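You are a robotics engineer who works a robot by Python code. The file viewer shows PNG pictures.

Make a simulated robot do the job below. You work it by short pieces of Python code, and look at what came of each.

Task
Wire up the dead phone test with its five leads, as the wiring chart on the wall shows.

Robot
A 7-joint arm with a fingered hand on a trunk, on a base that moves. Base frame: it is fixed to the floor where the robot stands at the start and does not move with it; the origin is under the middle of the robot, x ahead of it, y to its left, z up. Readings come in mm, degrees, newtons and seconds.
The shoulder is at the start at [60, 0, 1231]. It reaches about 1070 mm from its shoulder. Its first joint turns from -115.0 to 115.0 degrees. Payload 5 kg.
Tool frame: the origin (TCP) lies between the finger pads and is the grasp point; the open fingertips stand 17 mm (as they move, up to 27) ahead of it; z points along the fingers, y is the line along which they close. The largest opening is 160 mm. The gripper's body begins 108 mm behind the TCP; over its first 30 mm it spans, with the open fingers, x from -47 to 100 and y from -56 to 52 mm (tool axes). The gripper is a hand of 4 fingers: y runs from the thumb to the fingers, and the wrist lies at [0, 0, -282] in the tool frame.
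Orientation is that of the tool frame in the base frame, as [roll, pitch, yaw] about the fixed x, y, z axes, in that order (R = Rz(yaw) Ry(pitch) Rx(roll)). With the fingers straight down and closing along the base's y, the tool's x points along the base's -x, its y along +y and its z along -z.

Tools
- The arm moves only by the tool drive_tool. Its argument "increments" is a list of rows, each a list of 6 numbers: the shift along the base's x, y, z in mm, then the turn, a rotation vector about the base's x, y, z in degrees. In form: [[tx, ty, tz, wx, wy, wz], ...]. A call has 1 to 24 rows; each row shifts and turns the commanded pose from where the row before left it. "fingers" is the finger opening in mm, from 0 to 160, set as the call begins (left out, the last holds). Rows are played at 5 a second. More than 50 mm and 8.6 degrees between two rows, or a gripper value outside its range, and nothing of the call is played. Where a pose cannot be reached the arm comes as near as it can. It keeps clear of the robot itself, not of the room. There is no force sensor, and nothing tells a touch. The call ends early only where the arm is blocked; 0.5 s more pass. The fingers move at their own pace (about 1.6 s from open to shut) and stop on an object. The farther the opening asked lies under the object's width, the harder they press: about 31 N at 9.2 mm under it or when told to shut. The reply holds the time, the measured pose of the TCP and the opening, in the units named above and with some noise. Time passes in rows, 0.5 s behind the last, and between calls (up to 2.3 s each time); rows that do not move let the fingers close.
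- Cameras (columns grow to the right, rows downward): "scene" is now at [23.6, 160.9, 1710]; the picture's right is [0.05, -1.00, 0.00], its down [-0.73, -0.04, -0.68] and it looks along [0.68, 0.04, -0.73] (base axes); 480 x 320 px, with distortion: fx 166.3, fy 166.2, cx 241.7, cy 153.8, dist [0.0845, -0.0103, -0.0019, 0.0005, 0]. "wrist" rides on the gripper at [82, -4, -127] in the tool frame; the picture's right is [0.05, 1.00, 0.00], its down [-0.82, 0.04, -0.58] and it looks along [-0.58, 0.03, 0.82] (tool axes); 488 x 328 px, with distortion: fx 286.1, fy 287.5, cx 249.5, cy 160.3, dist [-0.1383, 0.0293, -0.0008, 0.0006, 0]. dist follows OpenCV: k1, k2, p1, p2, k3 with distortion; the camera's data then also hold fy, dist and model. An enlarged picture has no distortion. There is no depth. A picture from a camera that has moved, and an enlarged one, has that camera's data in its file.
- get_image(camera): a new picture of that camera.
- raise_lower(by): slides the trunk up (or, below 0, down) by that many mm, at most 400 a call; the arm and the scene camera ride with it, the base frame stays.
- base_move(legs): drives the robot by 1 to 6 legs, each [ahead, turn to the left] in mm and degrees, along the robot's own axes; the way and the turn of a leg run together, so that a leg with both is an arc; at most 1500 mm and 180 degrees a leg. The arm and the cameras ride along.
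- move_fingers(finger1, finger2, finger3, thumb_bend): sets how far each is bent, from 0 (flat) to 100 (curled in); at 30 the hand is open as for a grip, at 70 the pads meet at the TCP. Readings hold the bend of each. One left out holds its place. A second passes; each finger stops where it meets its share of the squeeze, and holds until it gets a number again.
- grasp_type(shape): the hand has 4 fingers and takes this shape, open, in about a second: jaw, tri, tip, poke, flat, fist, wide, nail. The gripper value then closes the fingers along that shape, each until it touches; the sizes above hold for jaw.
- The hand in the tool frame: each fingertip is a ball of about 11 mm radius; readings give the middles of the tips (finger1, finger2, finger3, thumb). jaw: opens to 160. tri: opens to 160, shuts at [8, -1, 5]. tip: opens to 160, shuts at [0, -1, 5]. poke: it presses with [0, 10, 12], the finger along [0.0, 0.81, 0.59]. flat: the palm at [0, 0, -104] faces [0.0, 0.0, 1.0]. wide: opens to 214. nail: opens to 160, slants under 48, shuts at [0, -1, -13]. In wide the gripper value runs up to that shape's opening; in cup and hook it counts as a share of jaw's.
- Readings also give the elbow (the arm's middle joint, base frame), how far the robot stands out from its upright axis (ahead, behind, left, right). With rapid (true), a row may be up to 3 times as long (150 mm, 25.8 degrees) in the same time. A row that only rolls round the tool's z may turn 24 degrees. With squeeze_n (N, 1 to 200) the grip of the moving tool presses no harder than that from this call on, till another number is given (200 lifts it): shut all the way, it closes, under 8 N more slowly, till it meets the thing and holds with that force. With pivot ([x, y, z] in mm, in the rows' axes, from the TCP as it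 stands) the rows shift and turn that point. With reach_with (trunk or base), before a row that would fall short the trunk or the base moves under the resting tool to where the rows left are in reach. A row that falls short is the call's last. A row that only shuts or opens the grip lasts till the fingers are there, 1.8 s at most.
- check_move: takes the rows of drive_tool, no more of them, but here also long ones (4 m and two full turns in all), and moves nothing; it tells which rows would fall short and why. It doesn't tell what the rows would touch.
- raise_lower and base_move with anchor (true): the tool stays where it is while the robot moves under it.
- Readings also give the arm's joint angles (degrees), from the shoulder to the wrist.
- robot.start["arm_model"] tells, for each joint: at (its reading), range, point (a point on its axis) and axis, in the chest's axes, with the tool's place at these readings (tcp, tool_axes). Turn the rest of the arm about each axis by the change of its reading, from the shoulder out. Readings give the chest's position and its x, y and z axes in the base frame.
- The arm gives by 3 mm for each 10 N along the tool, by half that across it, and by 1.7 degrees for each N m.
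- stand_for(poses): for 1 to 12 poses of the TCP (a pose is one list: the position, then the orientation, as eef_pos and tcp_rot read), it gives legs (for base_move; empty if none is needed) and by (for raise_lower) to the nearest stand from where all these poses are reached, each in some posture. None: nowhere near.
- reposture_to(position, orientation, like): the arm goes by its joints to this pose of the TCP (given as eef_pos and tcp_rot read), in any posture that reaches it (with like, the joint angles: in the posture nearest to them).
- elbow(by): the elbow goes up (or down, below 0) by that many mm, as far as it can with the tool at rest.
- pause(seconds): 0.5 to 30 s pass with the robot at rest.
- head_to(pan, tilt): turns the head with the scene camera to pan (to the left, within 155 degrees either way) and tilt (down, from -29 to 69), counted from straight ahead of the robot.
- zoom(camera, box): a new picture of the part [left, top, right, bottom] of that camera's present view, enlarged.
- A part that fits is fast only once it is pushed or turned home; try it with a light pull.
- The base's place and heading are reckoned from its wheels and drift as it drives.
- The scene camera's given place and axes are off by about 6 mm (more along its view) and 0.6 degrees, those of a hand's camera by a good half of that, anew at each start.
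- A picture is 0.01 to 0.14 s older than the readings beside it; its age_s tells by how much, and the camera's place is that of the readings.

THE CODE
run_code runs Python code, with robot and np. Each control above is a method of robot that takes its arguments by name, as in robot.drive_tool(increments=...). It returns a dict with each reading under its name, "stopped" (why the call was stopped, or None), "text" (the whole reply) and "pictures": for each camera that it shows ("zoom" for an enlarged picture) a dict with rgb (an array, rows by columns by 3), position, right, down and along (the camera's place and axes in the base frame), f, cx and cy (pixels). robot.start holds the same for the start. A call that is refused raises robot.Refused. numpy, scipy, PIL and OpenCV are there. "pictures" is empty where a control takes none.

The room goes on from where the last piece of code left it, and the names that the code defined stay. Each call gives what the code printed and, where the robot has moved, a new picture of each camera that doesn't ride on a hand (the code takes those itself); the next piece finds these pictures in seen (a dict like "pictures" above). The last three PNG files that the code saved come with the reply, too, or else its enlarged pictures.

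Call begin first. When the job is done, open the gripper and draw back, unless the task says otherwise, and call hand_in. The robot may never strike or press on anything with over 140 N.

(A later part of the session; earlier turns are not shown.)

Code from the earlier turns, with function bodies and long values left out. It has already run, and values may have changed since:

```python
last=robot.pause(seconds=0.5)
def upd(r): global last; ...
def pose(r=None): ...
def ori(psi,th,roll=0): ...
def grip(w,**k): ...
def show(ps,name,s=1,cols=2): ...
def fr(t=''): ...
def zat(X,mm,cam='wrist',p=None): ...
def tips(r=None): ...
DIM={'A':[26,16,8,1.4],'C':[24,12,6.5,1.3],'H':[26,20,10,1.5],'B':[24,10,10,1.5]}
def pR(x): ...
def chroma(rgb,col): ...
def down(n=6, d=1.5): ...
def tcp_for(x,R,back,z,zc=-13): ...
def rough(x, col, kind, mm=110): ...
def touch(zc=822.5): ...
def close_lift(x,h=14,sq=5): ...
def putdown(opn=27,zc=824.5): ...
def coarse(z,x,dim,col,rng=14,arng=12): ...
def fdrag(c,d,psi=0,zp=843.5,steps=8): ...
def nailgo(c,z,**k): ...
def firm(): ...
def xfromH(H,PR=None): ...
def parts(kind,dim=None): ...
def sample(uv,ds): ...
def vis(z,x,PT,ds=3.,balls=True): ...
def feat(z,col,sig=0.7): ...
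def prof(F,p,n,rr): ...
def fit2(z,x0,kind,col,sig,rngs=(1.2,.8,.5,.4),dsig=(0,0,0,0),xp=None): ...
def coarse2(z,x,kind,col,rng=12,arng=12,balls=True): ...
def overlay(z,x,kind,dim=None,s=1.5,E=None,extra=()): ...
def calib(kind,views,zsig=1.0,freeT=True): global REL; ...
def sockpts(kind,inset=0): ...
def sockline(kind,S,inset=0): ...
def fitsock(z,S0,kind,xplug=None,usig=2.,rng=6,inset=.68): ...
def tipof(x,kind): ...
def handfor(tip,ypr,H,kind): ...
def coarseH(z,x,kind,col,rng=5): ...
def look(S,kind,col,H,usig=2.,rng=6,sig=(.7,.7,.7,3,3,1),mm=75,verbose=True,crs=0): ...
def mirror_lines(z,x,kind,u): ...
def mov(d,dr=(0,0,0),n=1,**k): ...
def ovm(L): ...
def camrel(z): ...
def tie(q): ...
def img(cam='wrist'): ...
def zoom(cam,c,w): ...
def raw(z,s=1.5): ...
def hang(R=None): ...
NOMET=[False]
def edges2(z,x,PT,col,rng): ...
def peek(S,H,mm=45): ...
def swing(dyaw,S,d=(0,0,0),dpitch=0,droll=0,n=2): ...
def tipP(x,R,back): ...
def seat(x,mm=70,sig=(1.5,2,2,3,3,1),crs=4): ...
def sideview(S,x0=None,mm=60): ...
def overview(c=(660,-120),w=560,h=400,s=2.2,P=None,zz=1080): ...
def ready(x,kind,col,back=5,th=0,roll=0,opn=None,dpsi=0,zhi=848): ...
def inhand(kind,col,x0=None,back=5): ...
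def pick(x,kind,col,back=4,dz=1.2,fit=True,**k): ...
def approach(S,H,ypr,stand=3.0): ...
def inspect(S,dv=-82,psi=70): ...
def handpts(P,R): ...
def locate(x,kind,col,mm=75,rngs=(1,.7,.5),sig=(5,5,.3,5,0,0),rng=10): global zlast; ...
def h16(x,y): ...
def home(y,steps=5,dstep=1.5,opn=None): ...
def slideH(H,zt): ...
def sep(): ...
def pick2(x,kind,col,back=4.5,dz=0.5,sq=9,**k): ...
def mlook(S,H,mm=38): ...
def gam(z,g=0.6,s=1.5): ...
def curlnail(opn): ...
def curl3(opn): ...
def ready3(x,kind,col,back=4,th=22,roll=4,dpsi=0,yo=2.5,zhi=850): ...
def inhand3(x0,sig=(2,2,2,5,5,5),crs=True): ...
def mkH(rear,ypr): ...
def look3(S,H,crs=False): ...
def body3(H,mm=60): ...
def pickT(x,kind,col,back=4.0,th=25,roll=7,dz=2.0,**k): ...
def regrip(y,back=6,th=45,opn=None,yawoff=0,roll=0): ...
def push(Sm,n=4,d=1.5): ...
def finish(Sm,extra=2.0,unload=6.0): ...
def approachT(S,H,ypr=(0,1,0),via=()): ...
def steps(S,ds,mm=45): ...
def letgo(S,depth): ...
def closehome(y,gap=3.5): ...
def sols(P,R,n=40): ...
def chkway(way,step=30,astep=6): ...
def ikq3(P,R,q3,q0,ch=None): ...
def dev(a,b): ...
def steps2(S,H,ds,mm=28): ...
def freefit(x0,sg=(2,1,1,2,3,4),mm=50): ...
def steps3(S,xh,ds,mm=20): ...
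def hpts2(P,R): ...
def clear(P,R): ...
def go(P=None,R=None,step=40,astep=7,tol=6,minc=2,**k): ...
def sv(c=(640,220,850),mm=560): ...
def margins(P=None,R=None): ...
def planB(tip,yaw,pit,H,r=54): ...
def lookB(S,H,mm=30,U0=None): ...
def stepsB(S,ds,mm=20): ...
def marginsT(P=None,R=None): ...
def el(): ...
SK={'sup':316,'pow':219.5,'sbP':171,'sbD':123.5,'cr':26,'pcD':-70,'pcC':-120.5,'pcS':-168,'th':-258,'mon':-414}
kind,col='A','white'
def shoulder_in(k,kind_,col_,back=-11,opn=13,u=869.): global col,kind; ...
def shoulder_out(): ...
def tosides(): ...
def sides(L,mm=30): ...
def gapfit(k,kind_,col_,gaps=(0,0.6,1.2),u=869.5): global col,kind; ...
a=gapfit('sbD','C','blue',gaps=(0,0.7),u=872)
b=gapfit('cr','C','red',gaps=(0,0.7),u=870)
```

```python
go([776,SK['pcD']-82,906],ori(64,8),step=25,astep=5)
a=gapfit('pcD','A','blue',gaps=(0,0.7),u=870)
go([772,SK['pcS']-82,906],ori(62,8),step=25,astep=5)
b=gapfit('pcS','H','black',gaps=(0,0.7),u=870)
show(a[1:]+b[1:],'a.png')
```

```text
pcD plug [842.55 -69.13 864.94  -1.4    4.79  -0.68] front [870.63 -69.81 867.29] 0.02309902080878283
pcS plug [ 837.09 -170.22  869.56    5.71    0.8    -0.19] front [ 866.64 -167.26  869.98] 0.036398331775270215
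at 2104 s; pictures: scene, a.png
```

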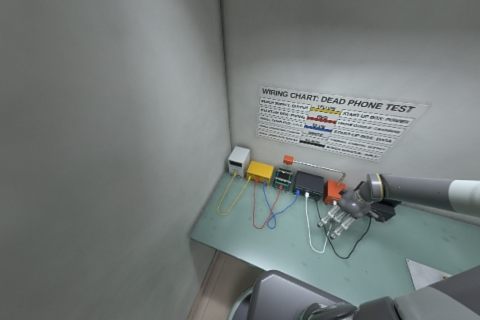

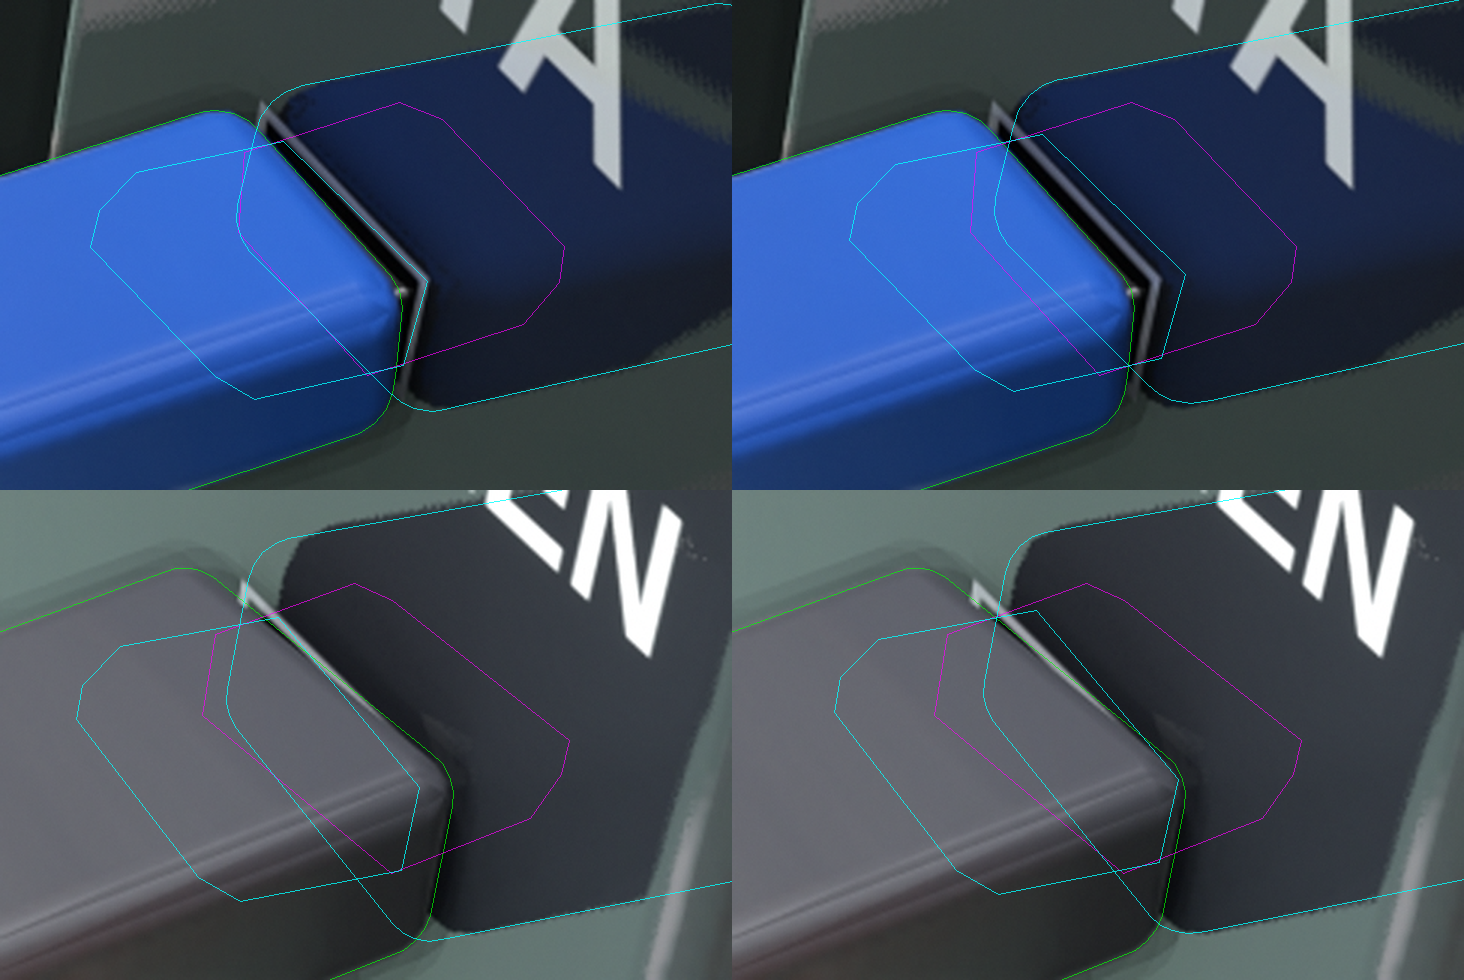

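```python
go([752,-205,932],ori(30,10),step=20,astep=5); grip(30,squeeze_n=200)
go([760,-170,935],ori(0,25),step=20,astep=5); print(el())
y=shoulder_in('pcS','H','black',u=867.5,back=-10.5)
```

```text
(array([ 486., -145., 1555.]), array([  2.,  24.,  -4., 139., -26., -10., -64.]))
t: 2110.8
eef_pos: [785.1, 82.8, 922.7]
tcp_rot: [-179.7, 42.3, -161.4]
width: 30.9
shape: nail
bend: [1.0, 68.0, 1.0, 52.0]
fingertips: [[31.0, 124.7, -14.5], [-0.1, 25.0, -12.0], [-29.9, 123.5, -13.8], [-0.8, -27.5, -14.1]]
joint angles: [-8.9, 33.0, -15.1, 146.6, 0.4, -49.2, -65.2]
elbow: [544.1, 63.8, 1520.6]
joints allow a turn about the tool's z of: [350.0, -210.0]
trunk travel left (down, up): [-826.0, 164.0]
robot x, y, heading: [266.7, -57.8, 18.5]
stands out: [566.0, 302.0, 345.0, 345.0]
chest position: [267.2, -55.4, 1216.3]
chest axes: [[0.9484, 0.3172, 0.0001], [-0.3172, 0.9484, 0.0], [-0.0001, 0.0, 1.0]]
head pan, tilt: [19.9, 44.9]
Traceback (most recent call last):
  File "code362", line 7, in shoulder_in
    go(tipP(y,R,back)-R[:,2]*75,R,step=20,astep=5); print(el())
    ~~^^^^^^^^^^^^^^^^^^^^^^^^^^^^^^^^^^^^^^^^^^^^
  File "code285", line 26, in go
    return _go2(P,R,step,astep,tol,**k)
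  File "code93", line 13, in go
    r=_go1(P,R,step,astep,tol,**k)
  File "code19", line 17, in go
    print(r['text']); raise Short('err %s %.1f'%(e,ea))
                      ^^^^^^^^^^^^^^^^^^^^^^^^^^^^^^^^^
Short: err [-1.17  1.75 -0.31] 2.7
at 2111 s; pictures: scene
```

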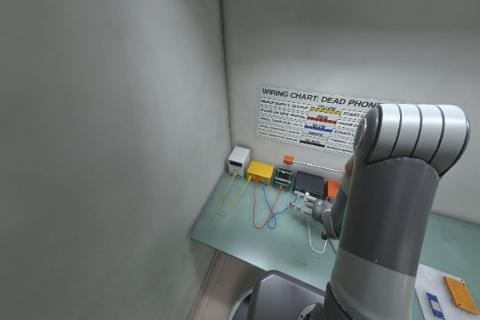

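```python
def shoulder_in(k,kind_,col_,back=-11,opn=13,u=869.,far0=55,y0=None):
    global kind,col
    kind,col=kind_,col_
    S=np.array([u,SK[k],866.]); y=np.r_[S-[DIM[kind][0]+.8,0,0],0,1,0] if y0 is None else np.array(y0,float)
    R=ori(0,45,0)
    go(tipP(y,R,back)-R[:,2]*far0+[0,0,12],R,step=20,astep=5); print(el())
    if last['shape']!='tip': upd(robot.grasp_type(shape='tip'))
    grip(opn+14,squeeze_n=200)
    go(tipP(y,R,back)-R[:,2]*35,R,step=15); y,o=seat(y,sig=(1.5,2,2,3,3,1),crs=4); os_=[o]
    grip(opn,squeeze_n=200)
    for far in (12,0,0):
        d=tipP(y,R,back)-R[:,2]*far-pose()[0]
        if far==0 and np.linalg.norm(d)<0.8: break
        mov(d,n=3)
        ypr=y[3:].copy(); y1,o=seat(y,sig=(.7,1.5,1.5,.5,.5,.5),crs=0); os_.append(o)
        if np.linalg.norm(y1[:3]-y[:3])<3: y=y1
    show([np.array(gam({'rgb':o},.6,1.0)) if False else o for o in os_[-3:]]+[raw(img())],'a.png'); print(el(),tips()); return y
go([785,-168,920],ori(0,42))
y=shoulder_in('pcS','H','black',u=867.5,back=-11,far0=48,y0=[837,-168,865.5,5,1,0])
```

```text
(array([ 554., -108., 1502.]), array([ -9.,  37., -14., 145.,   4., -54., -64.]))
plug [ 832.53 -169.79  866.47    4.43    1.46   -1.04] rms 0.075 balls mid in plug frame [-31.01   3.42  23.58]
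plug [ 832.78 -169.19  866.6     2.72    1.43   -1.16] rms 0.029 balls mid in plug frame [-18.64  -1.56   9.72]
plug [ 832.66 -169.68  866.73    5.61    1.36   -1.15] rms 0.052 balls mid in plug frame [-10.16   0.73  -0.49]
plug [ 832.33 -170.25  866.69    7.26    1.35   -0.94] rms 0.079 balls mid in plug frame [-10.63   0.87  -1.45]
(array([ 598., -106., 1457.]), array([ -8.,  46., -13., 137.,   5., -57., -63.])) [[ 788.24  -47.79  855.87]
 [ 822.67 -152.5   864.33]
 [ 828.48  -45.81  900.06]
 [ 820.74 -188.99  865.62]]
at 2121 s; pictures: scene, a.png
```

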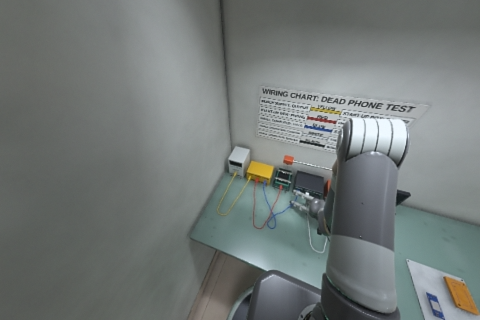

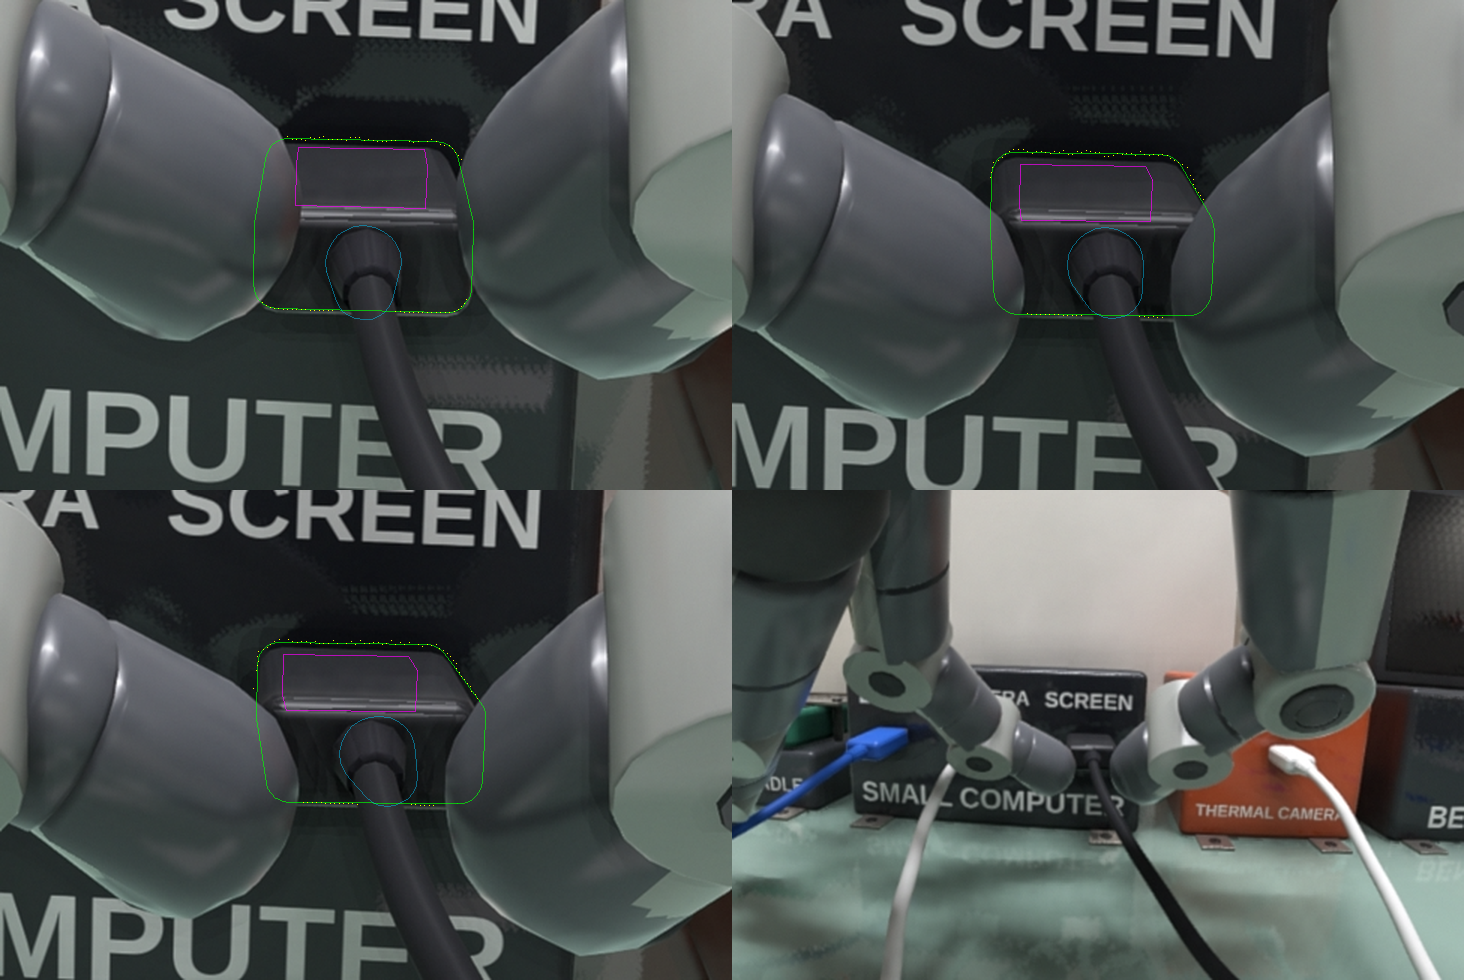

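```python
mov([0,0,1.0]); grip(6.5,squeeze_n=200); fr('closed'); print(sep(),pose()[0])
Sm=np.array([862.5,-168,866.5])
ims=[gam(zat(Sm+[-4,0,1],40),.5,1.0)]
for d in ([1,1.5,0],[1,1.4,0],[1.5,0,0],[1.5,0,0],[1.5,0,0],[1.5,0,0],[1.5,0,0],[1.0,0,0]):
    mov(d); print(pose()[0],hang(),sep()); ims.append(gam(zat(Sm+[-4,0,1],40),.5,1.0))
show(ims,'a.png',cols=3)
```

```text
closed tip 5.7 [[29.6, 112.7, -5.5], [-1.2, 9.1, 3.4], [-29.7, 113.9, -5.5], [-0.3, -13.3, 3.0]] [11.0, 71.0, 11.0, 69.0]
sep 22.4 dz -0.4 [ 817.14 -169.92  868.3 ]
[ 817.84 -168.15  871.5 ] [ 0.1 45.  -0.2] sep 24.7 dz -2.6
[ 819.26 -166.41  870.4 ] [ 0.1 45.  -0.2] sep 24.7 dz -2.6
[ 821.16 -166.4   870.7 ] [ 0.1 45.  -0.2] sep 24.7 dz -2.6
[ 821.47 -166.09  870.6 ] [ 0.1 45.  -0.2] sep 24.7 dz -2.6
[ 821.57 -166.12  870.3 ] [ 0.  44.8 -0.2] sep 24.7 dz -2.6
[ 821.12 -165.55  868.6 ] [ 0.1 44.8 -0.1] sep 24.1 dz -3.1
[ 822.01 -165.11  869.7 ] [ 0.1 44.7 -0. ] sep 25.2 dz -2.0
[ 821.88 -164.85  868.8 ] [ 0.2 44.7 -0. ] sep 25.2 dz -2.0
at 2129 s; pictures: scene, a.png
```

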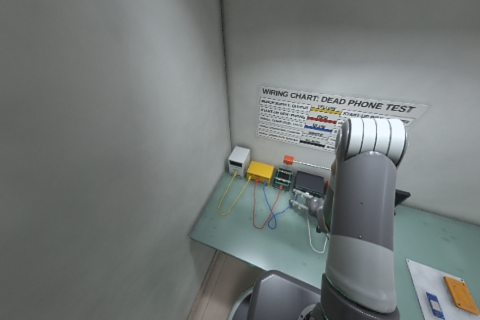

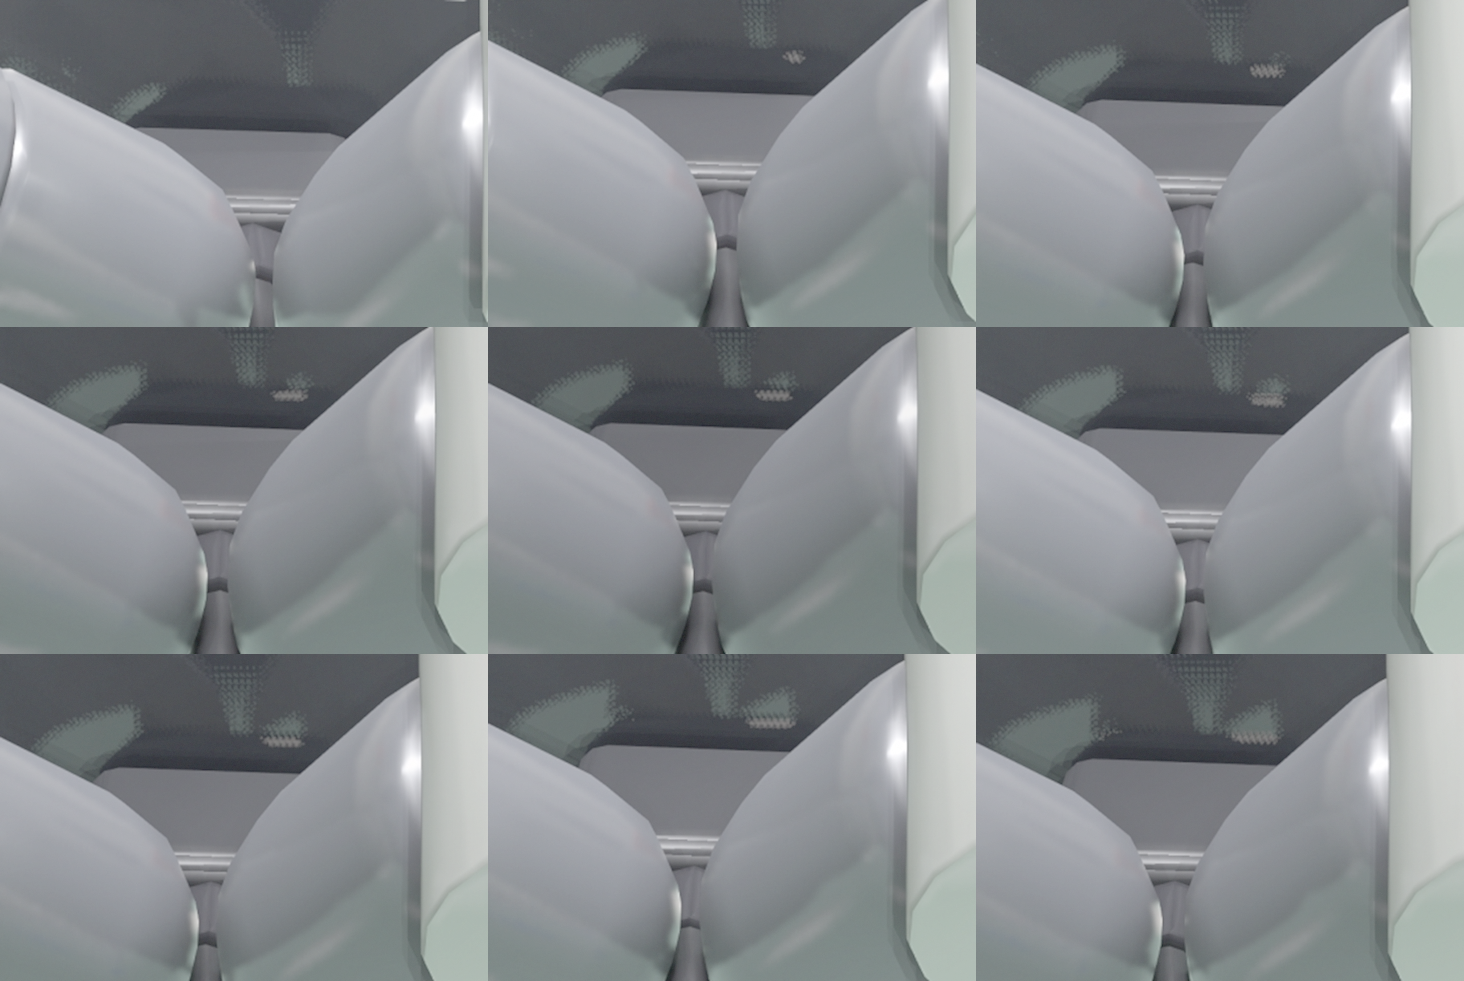

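```python
shoulder_out(); grip(30,squeeze_n=200)
y0=np.r_[833,-167,866.5,0,1,0]
y1,o=seat(y0,sig=(1.5,2,2,3,3,1),crs=4)
show([o,gam(zat(np.array([850,-168,866.]),60),.5,1.0),raw(img())],'a.png'); print(pose()[0],el())
```

```text
plug [ 836.06 -162.68  866.98   -1.06    2.94   -1.71] rms 0.043 balls mid in plug frame [-38.27  -6.67  46.57]
[ 792.09 -165.69  915.3 ] (array([ 557., -105., 1503.]), array([ -9.,  37., -15., 144.,   4., -54., -64.]))
at 2134 s; pictures: scene, a.png
```

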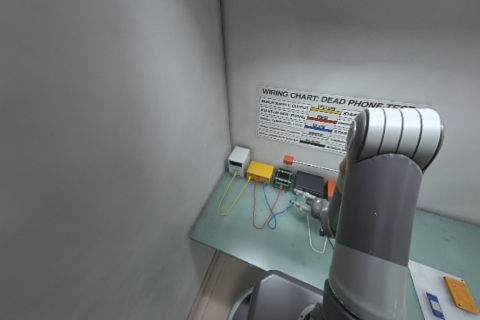

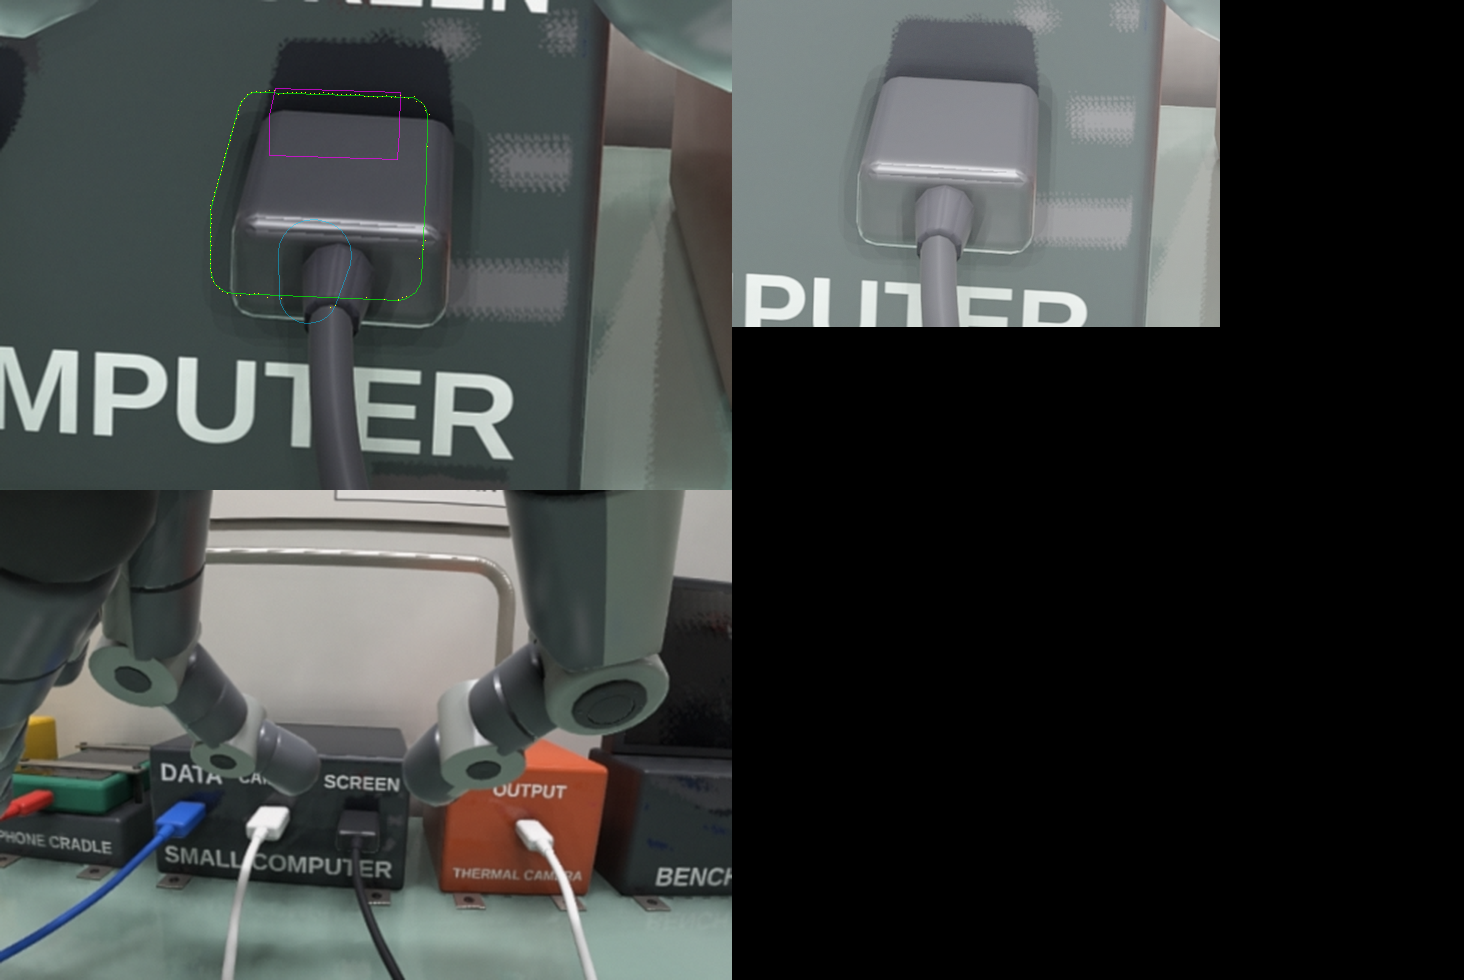

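```python
go([790,-68,922],ori(0,43),step=20)
y=shoulder_in('pcD','A','blue',back=-11.5,far0=50,y0=[839,-67,863.5,-1,4.5,0])
```

```text
(array([ 535.,  -32., 1504.]), array([-25.,  37., -12., 144.,  22., -50., -68.]))
plug [838.77 -68.9  864.    -2.34   4.33  -0.08] rms 0.015 balls mid in plug frame [-35.05   0.89  25.53]
plug [838.97 -69.68 863.9   -2.74   4.81  -0.55] rms 0.046 balls mid in plug frame [-20.17  -1.46   8.88]
plug [838.74 -68.79 863.48  -3.95   6.03  -0.36] rms 0.054 balls mid in plug frame [-9.88 -0.49 -0.07]
plug [838.83 -69.84 864.23  -2.73   4.64  -0.08] rms 0.024 balls mid in plug frame [-10.87  -0.73   0.83]
(array([ 579.,  -25., 1453.]), array([-23.,  46., -11., 136.,  22., -53., -65.])) [[791.91  55.79 856.86]
 [828.74 -52.05 863.27]
 [837.24  52.88 896.97]
 [827.06 -88.04 865.08]]
at 2141 s; pictures: scene, a.png
```

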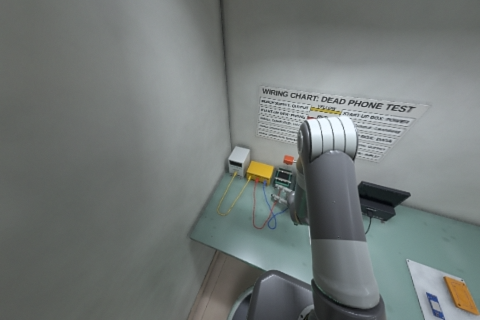

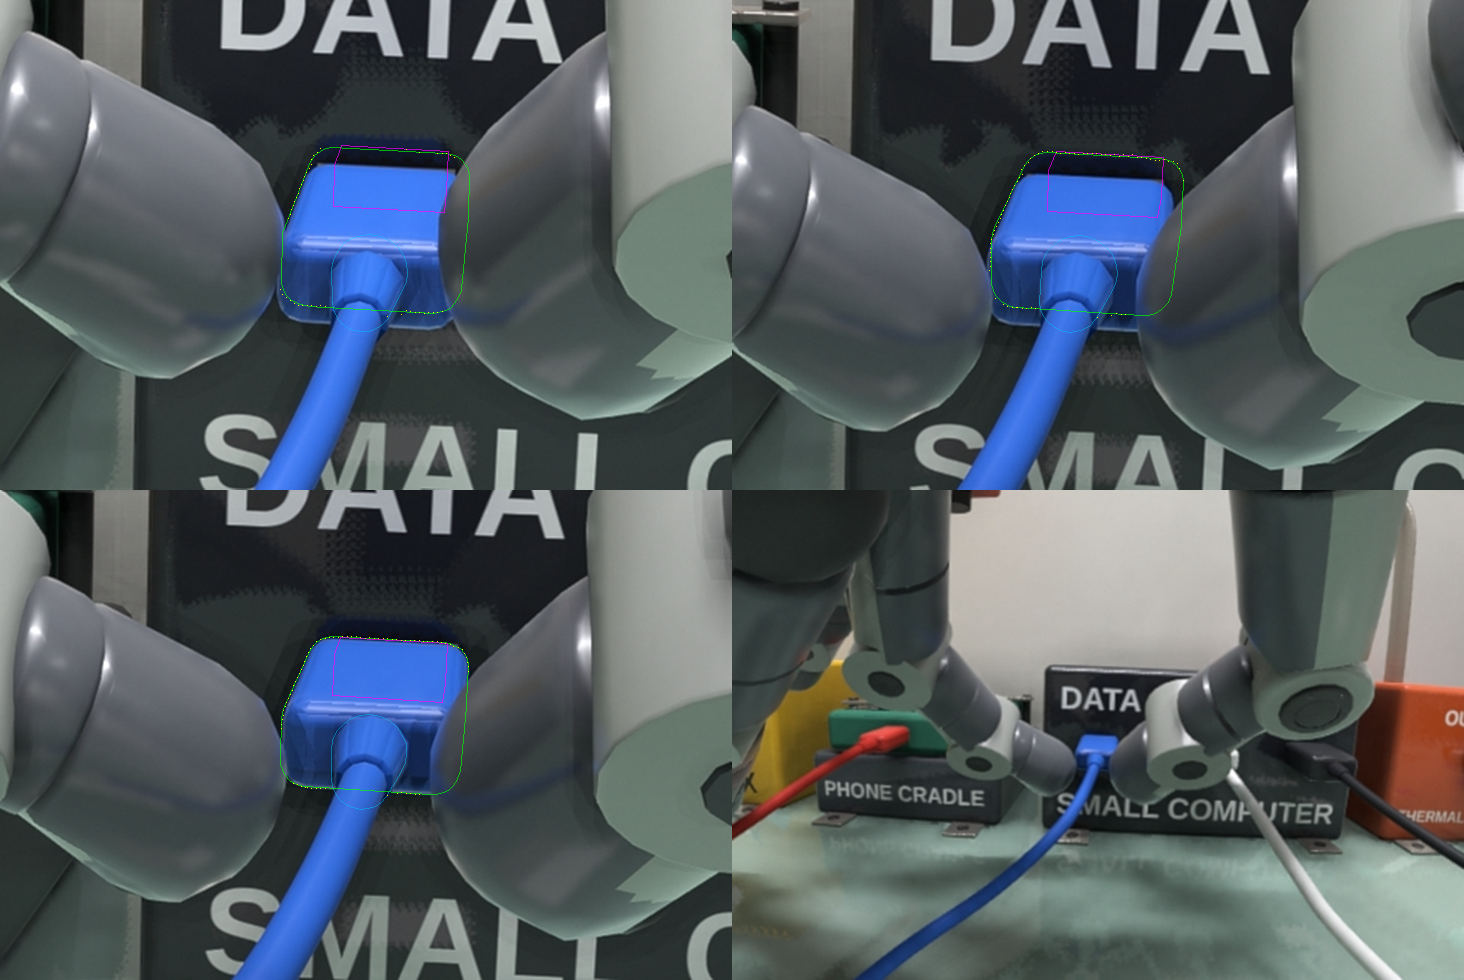

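```python
mov([0,-0.9,0.3]); grip(8,squeeze_n=200); fr('closed'); print(sep(),pose()[0])
Sm=np.array([867,-70,866.])
ims=[gam(zat(Sm+[-4,0,1],40),.6,1.0)]
for d in ([2,0,0],[2,0,0],[1.0,-.3,1.0],[1.0,-.4,1.0],[1.2,0,0.4],[1.2,0,0],[1.2,0,0],[1.0,0,0]):
    mov(d); print(pose()[0],hang(),sep()); ims.append(gam(zat(Sm+[-4,0,1],40),.6,1.0))
show(ims,'a.png',cols=3)
```

```text
closed tip 7.3 [[29.9, 123.1, -14.2], [0.3, 11.0, 4.9], [-30.1, 119.1, -10.9], [-0.2, -15.1, 2.9]] [4.0, 70.0, 4.0, 68.0]
sep 26.1 dz -2.0 [824.04 -69.04 867.8 ]
[826.53 -67.86 866.5 ] [-0.1 45.2 -0.1] sep 30.0 dz -1.2
[827.58 -69.79 867.8 ] [-0.1 45.1 -0.1] sep 30.0 dz -1.2
[827.86 -69.25 867.7 ] [ 0.  45.2 -0.1] sep 30.0 dz -1.2
[830.04 -68.4  868.7 ] [ 0.  45.1 -0.1] sep 30.0 dz -1.2
[830.68 -69.35 869.1 ] [ 0.  45.1 -0.1] sep 30.0 dz -1.2
[831.22 -68.68 868.7 ] [ 0.  45.1 -0.1] sep 32.0 dz -2.4
[831.47 -69.19 869.1 ] [ 0.1 45.2 -0.1] sep 33.1 dz -2.2
[831.47 -69.19 869.3 ] [ 0.1 45.2 -0.1] sep 32.3 dz -2.5
at 2147 s; pictures: scene, a.png
```

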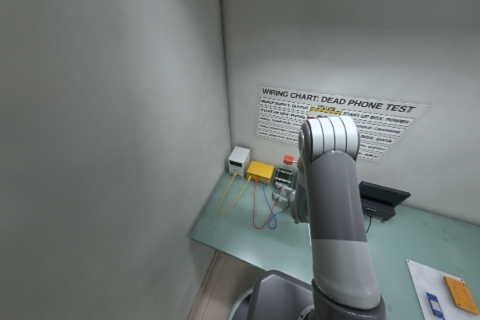

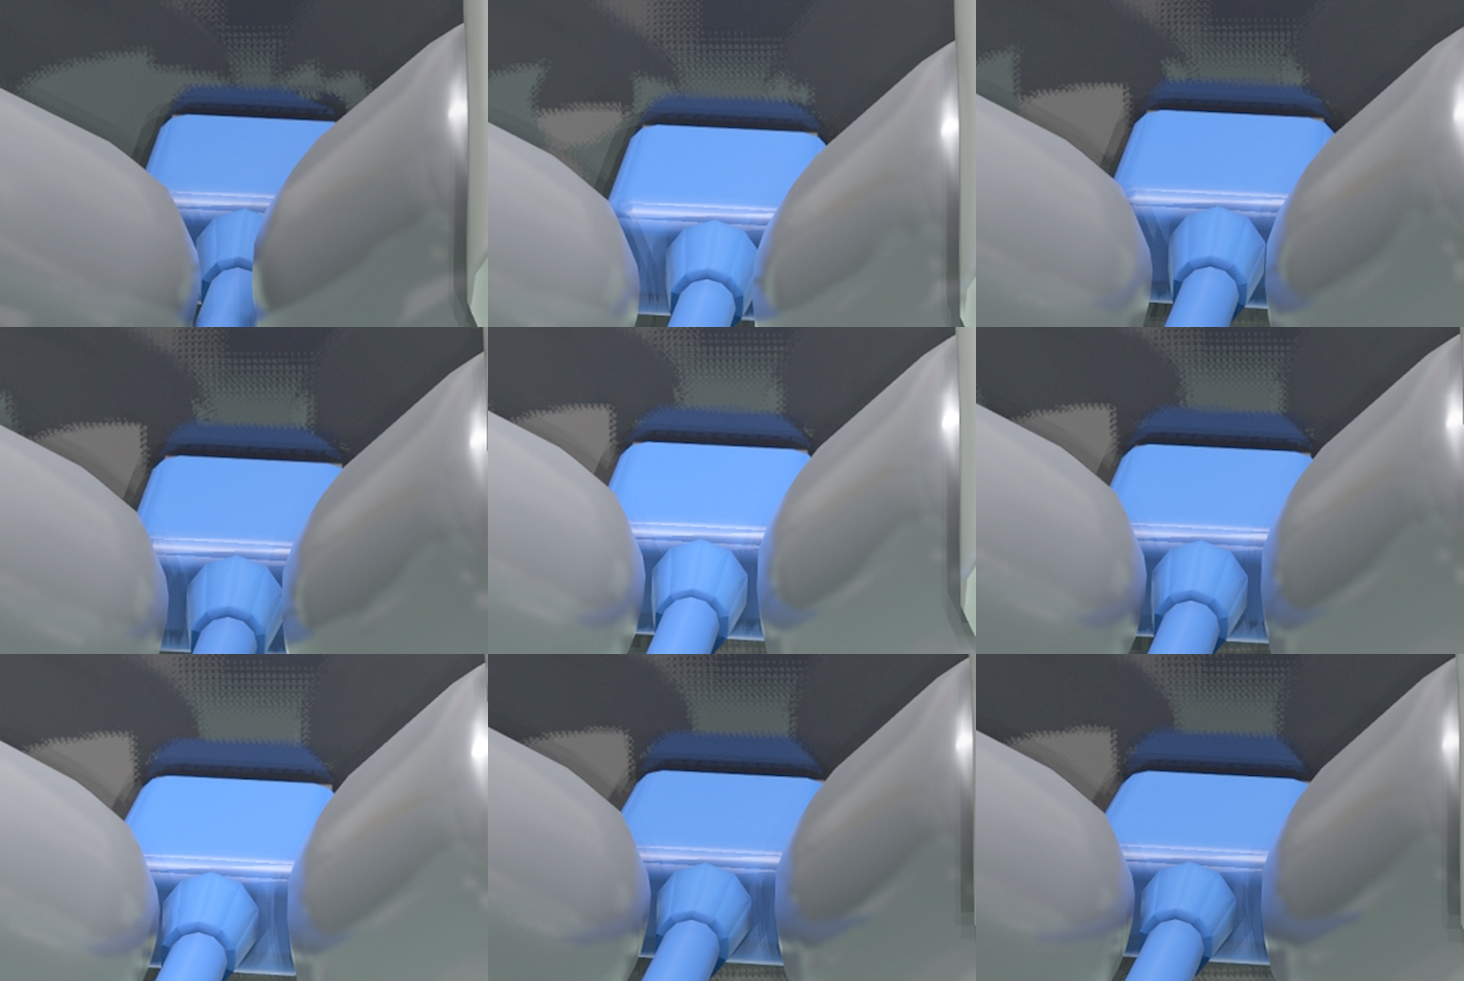

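```python
grip(3.5,squeeze_n=200); print(pose()[0],hang(),sep()); ims=[gam(zat(Sm+[-4,0,1],40),.6,1.0)]
for d in ([1.2,0,0],[1.2,0,0]):
    mov(d); print(pose()[0],hang(),sep()); ims.append(gam(zat(Sm+[-4,0,1],40),.6,1.0))
mov([-3,0,0]); shoulder_out(); grip(30,squeeze_n=200)
y1,o=seat(np.r_[839,-70,866,0,1,0],sig=(1.5,2,2,3,3,1),crs=4)
show(ims+[o],'a.png')
```

```text
[831.63 -68.72 869.3 ] [ 0.1 45.2 -0.1] sep 29.7 dz -2.0
[831.66 -69.25 869.6 ] [ 0.  45.1 -0.1] sep 29.0 dz -1.8
[831.88 -69.22 869.7 ] [ 0.  45.1 -0.1] sep 29.0 dz -1.8
plug [838.06 -70.15 865.1   -0.85   1.16  -1.55] rms 0.017 balls mid in plug frame [-36.09  -3.81  46.26]
at 2154 s; pictures: scene, a.png
```

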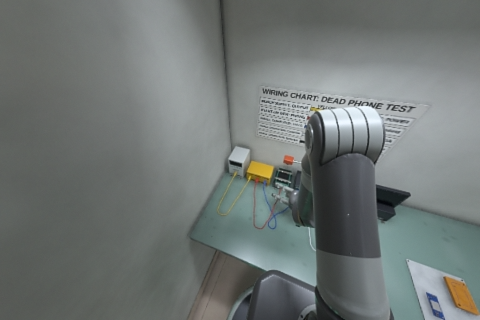

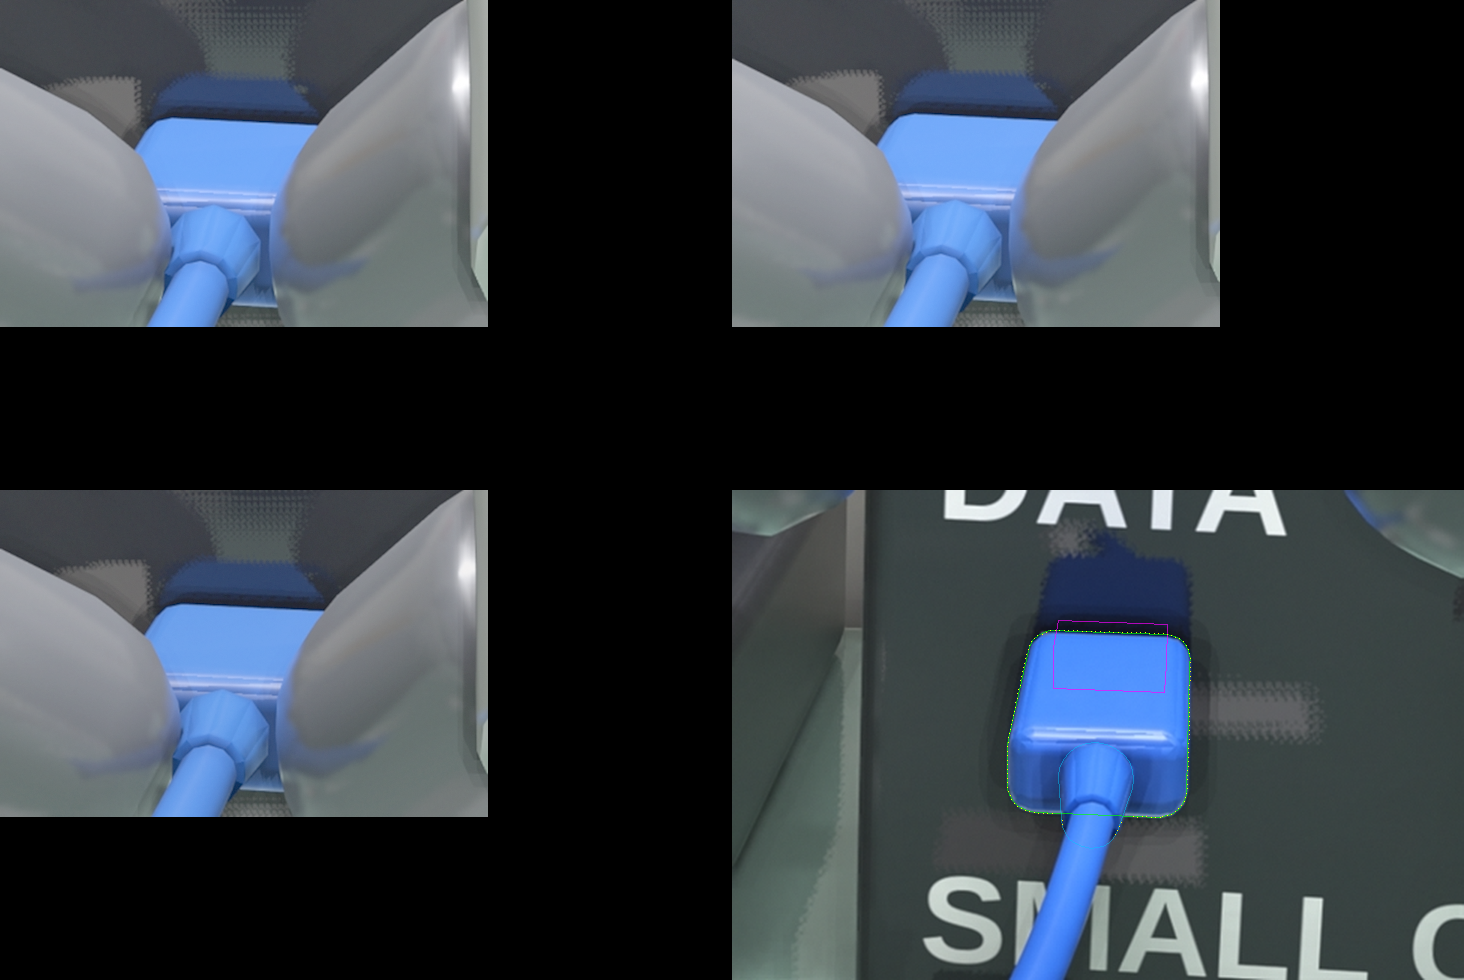

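```python
go([765,-80,935],ori(0,28),step=20,astep=5)
go([745,-100,935],ori(15,12),step=20,astep=5); print(el())
upd(robot.grasp_type(shape='nail')); grip(80,squeeze_n=200)
go([755,-80,920],ori(50,10),step=20,astep=5); print(el())
ims=[]
for k,kd,c,u,ps in (('cr','C','red',774,63),('pcD','A','blue',776,64),('pcC','A','white',775,64),('pcS','H','black',772,62)):
    go([u,SK[k]-82,906],ori(ps,8),step=25,astep=5)
    ims.append(gapfit(k,kd,c,gaps=(0,),u=870)[1])
show(ims,'a.png')
```

```text
(array([ 490., -159., 1552.]), array([  9.,  25.,  13., 131., -18.,  16., -93.]))
(array([ 522., -207., 1528.]), array([  21.,   32.,   27.,  125.,  -26.,   23., -126.]))
cr plug [844.91  24.5  868.14   1.47   1.13  -0.98] front [870.1   25.14 868.64] 0.022315668739402113
pcD plug [841.84 -69.85 868.44   0.43   0.76  -1.49] front [870.03 -69.64 868.81] 0.0344004916807826
pcC plug [ 841.64 -118.01  868.31   -0.16    0.84   -1.04] front [ 869.83 -118.08  868.73] 0.014259032704852787
pcS plug [ 836.8  -167.85  868.54   -1.67    3.3    -1.58] front [ 866.43 -168.72  870.25] 0.042439588376134825
at 2167 s; pictures: scene, a.png
```

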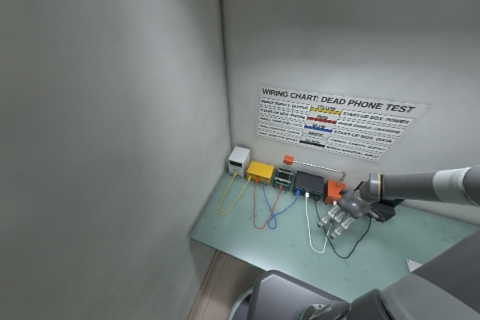

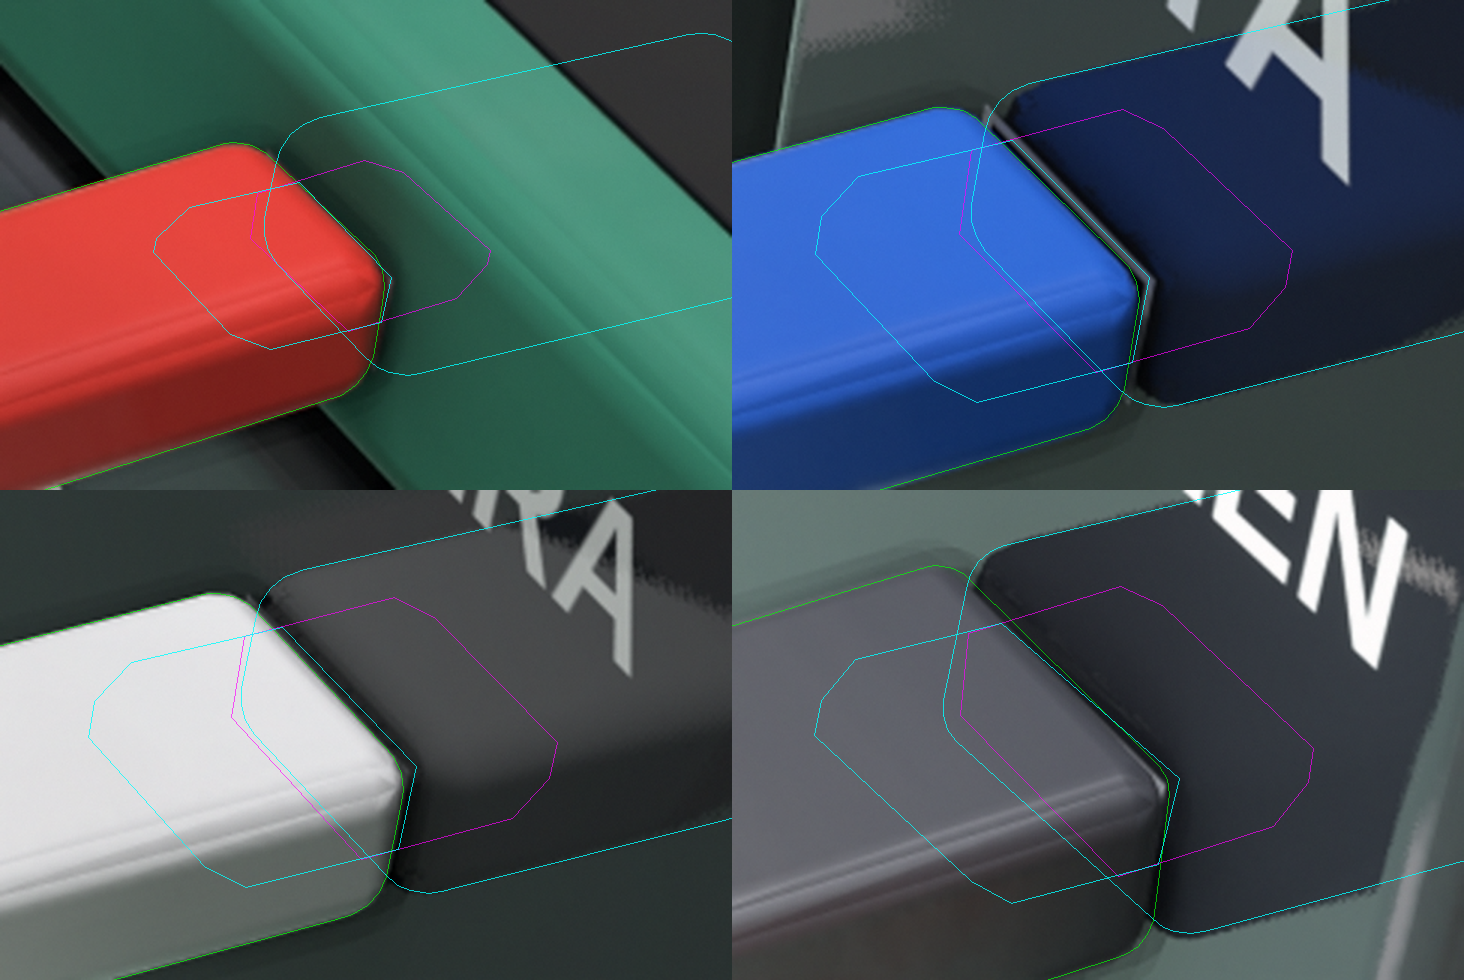

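```python
ims=[]
for k,kd,c,u,ps in (('th','C','white',752,50),('mon','H','black',748,48)):
    P=np.array([u,SK[k]-78,915]); print(clear(P,ori(ps,8)))
    if k=='th': go([752,-255,915],ori(50,8),step=20,astep=5)
    go(P,ori(ps,8),step=20,astep=5,minc=15); print(el())
    ims+=gapfit(k,kd,c,gaps=(0,),u=868)
show(ims,'a.png')
```

```text
(np.float64(52.650291375269916), 'mon:11')
(array([ 469., -348., 1491.]), array([  55.,   40.,   32.,  115.,  -33.,   36., -158.]))
th plug [ 843.26 -257.16  865.81   -0.61    2.02   -1.23] front [ 868.45 -257.43  866.7 ] 0.011823464901052547
(np.float64(69.02108086509574), 'mon:11')
(array([ 422., -435., 1434.]), array([  72.,   51.,   41.,   97.,  -47.,   52., -170.]))
mon plug [ 834.09 -413.55  869.77   -2.3     2.52   -2.81] front [ 863.74 -414.74  871.08] 0.032821099253928426
at 2171 s; pictures: scene, a.png
```

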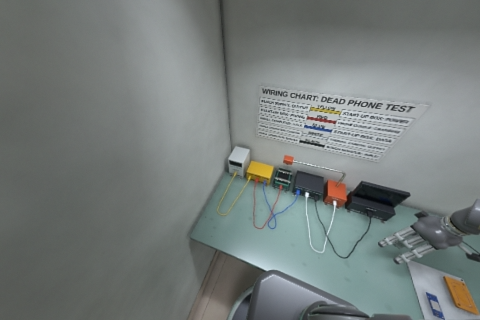

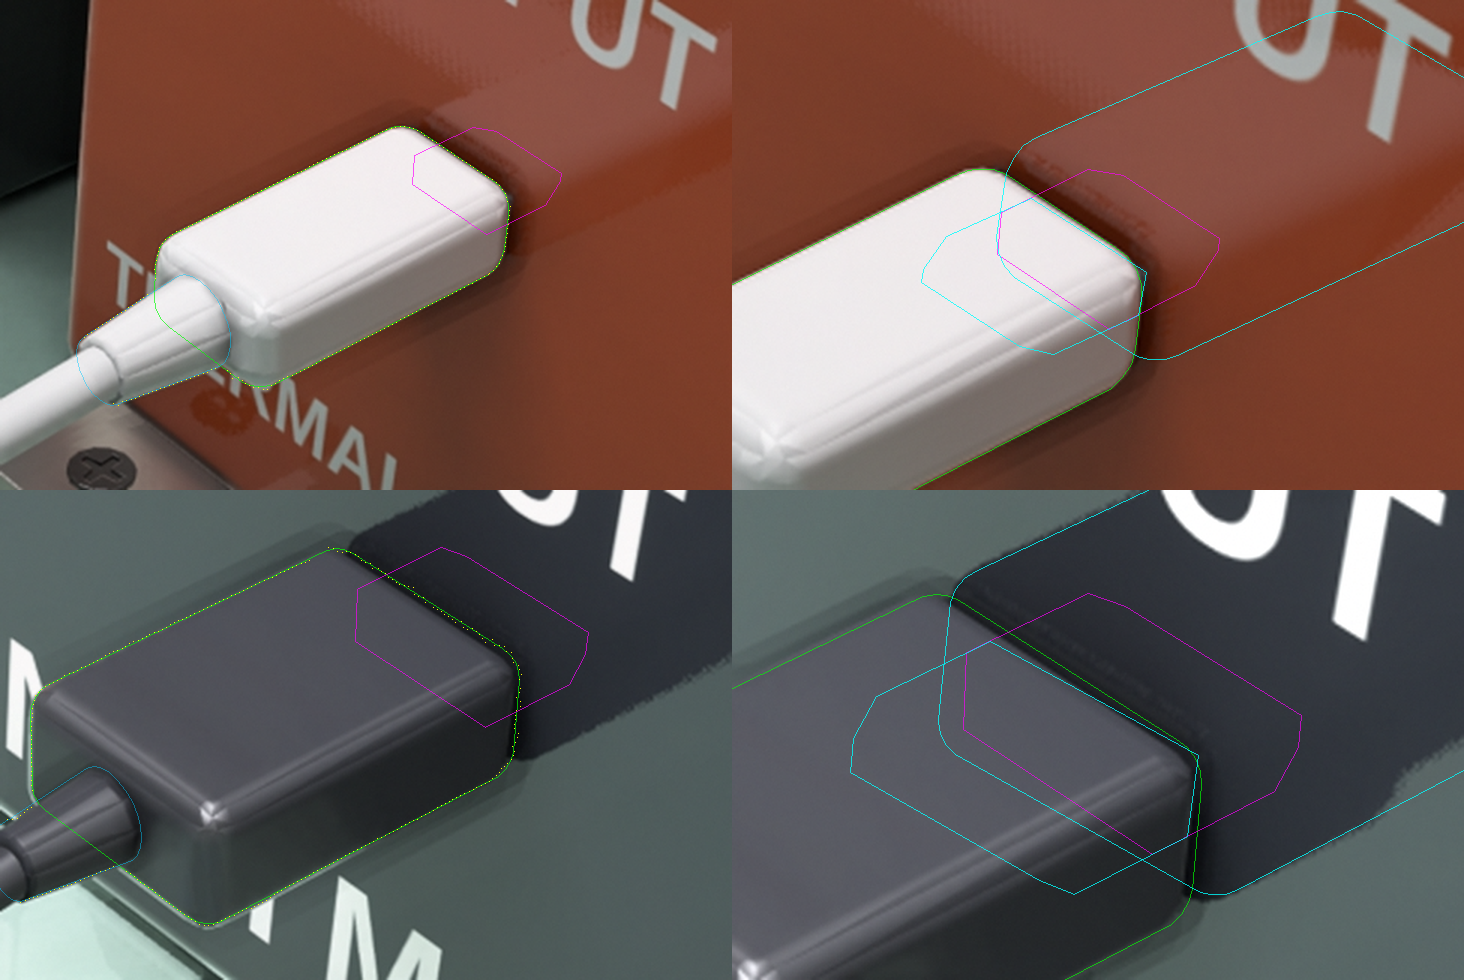

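```python
go([735,-480,950],ori(48,8),step=20); 
go([735,-150,950],ori(50,8),step=35); go([745,120,945],ori(60,8),step=35); print(el())
ims=[]
go([776,SK['pow']-82,906],ori(65,8),step=20,astep=5)
kind,col='B','yellow'
z=zat(np.array([860,219.5,867.]),52); x0=np.r_[845.5,219.8,867.5,0,1,0]
NOMET[0]=True
try: xx,_,rms,E=fit2(z,x0,kind,col,[2,2,2,3,3,5],rngs=(2,1.2,.7,.4))
finally: NOMET[0]=False
f=xx[:3]+pR(xx)[:,0]*DIM[kind][0]; print(xx,f,rms); z2=zat(f+[2,0,0],28)
ims+=[overlay(z,xx,kind,E=E),overlay(z2,xx,kind,extra=mirror_lines(z2,xx,kind,f[0]))]
zp,xp_=z2,xx
go([770,SK['sup']-82,906],ori(62,8),step=20,astep=5)
z=zat(np.array([860,316,867.]),52); z3=zat(np.array([872,316,867.]),28)
ims+=[gam(z,.7,1.0),gam(z3,.7,1.0)]
show(ims,'a.png')
```

```text
(array([ 567., -146., 1496.]), array([  8.,  40.,  42., 115., -51.,  38., -99.]))
[847.14 221.53 867.46  -0.69   1.11   0.56] [875.33 221.19 868.  ] 0.03828117210707714
at 2179 s; pictures: scene, a.png
```

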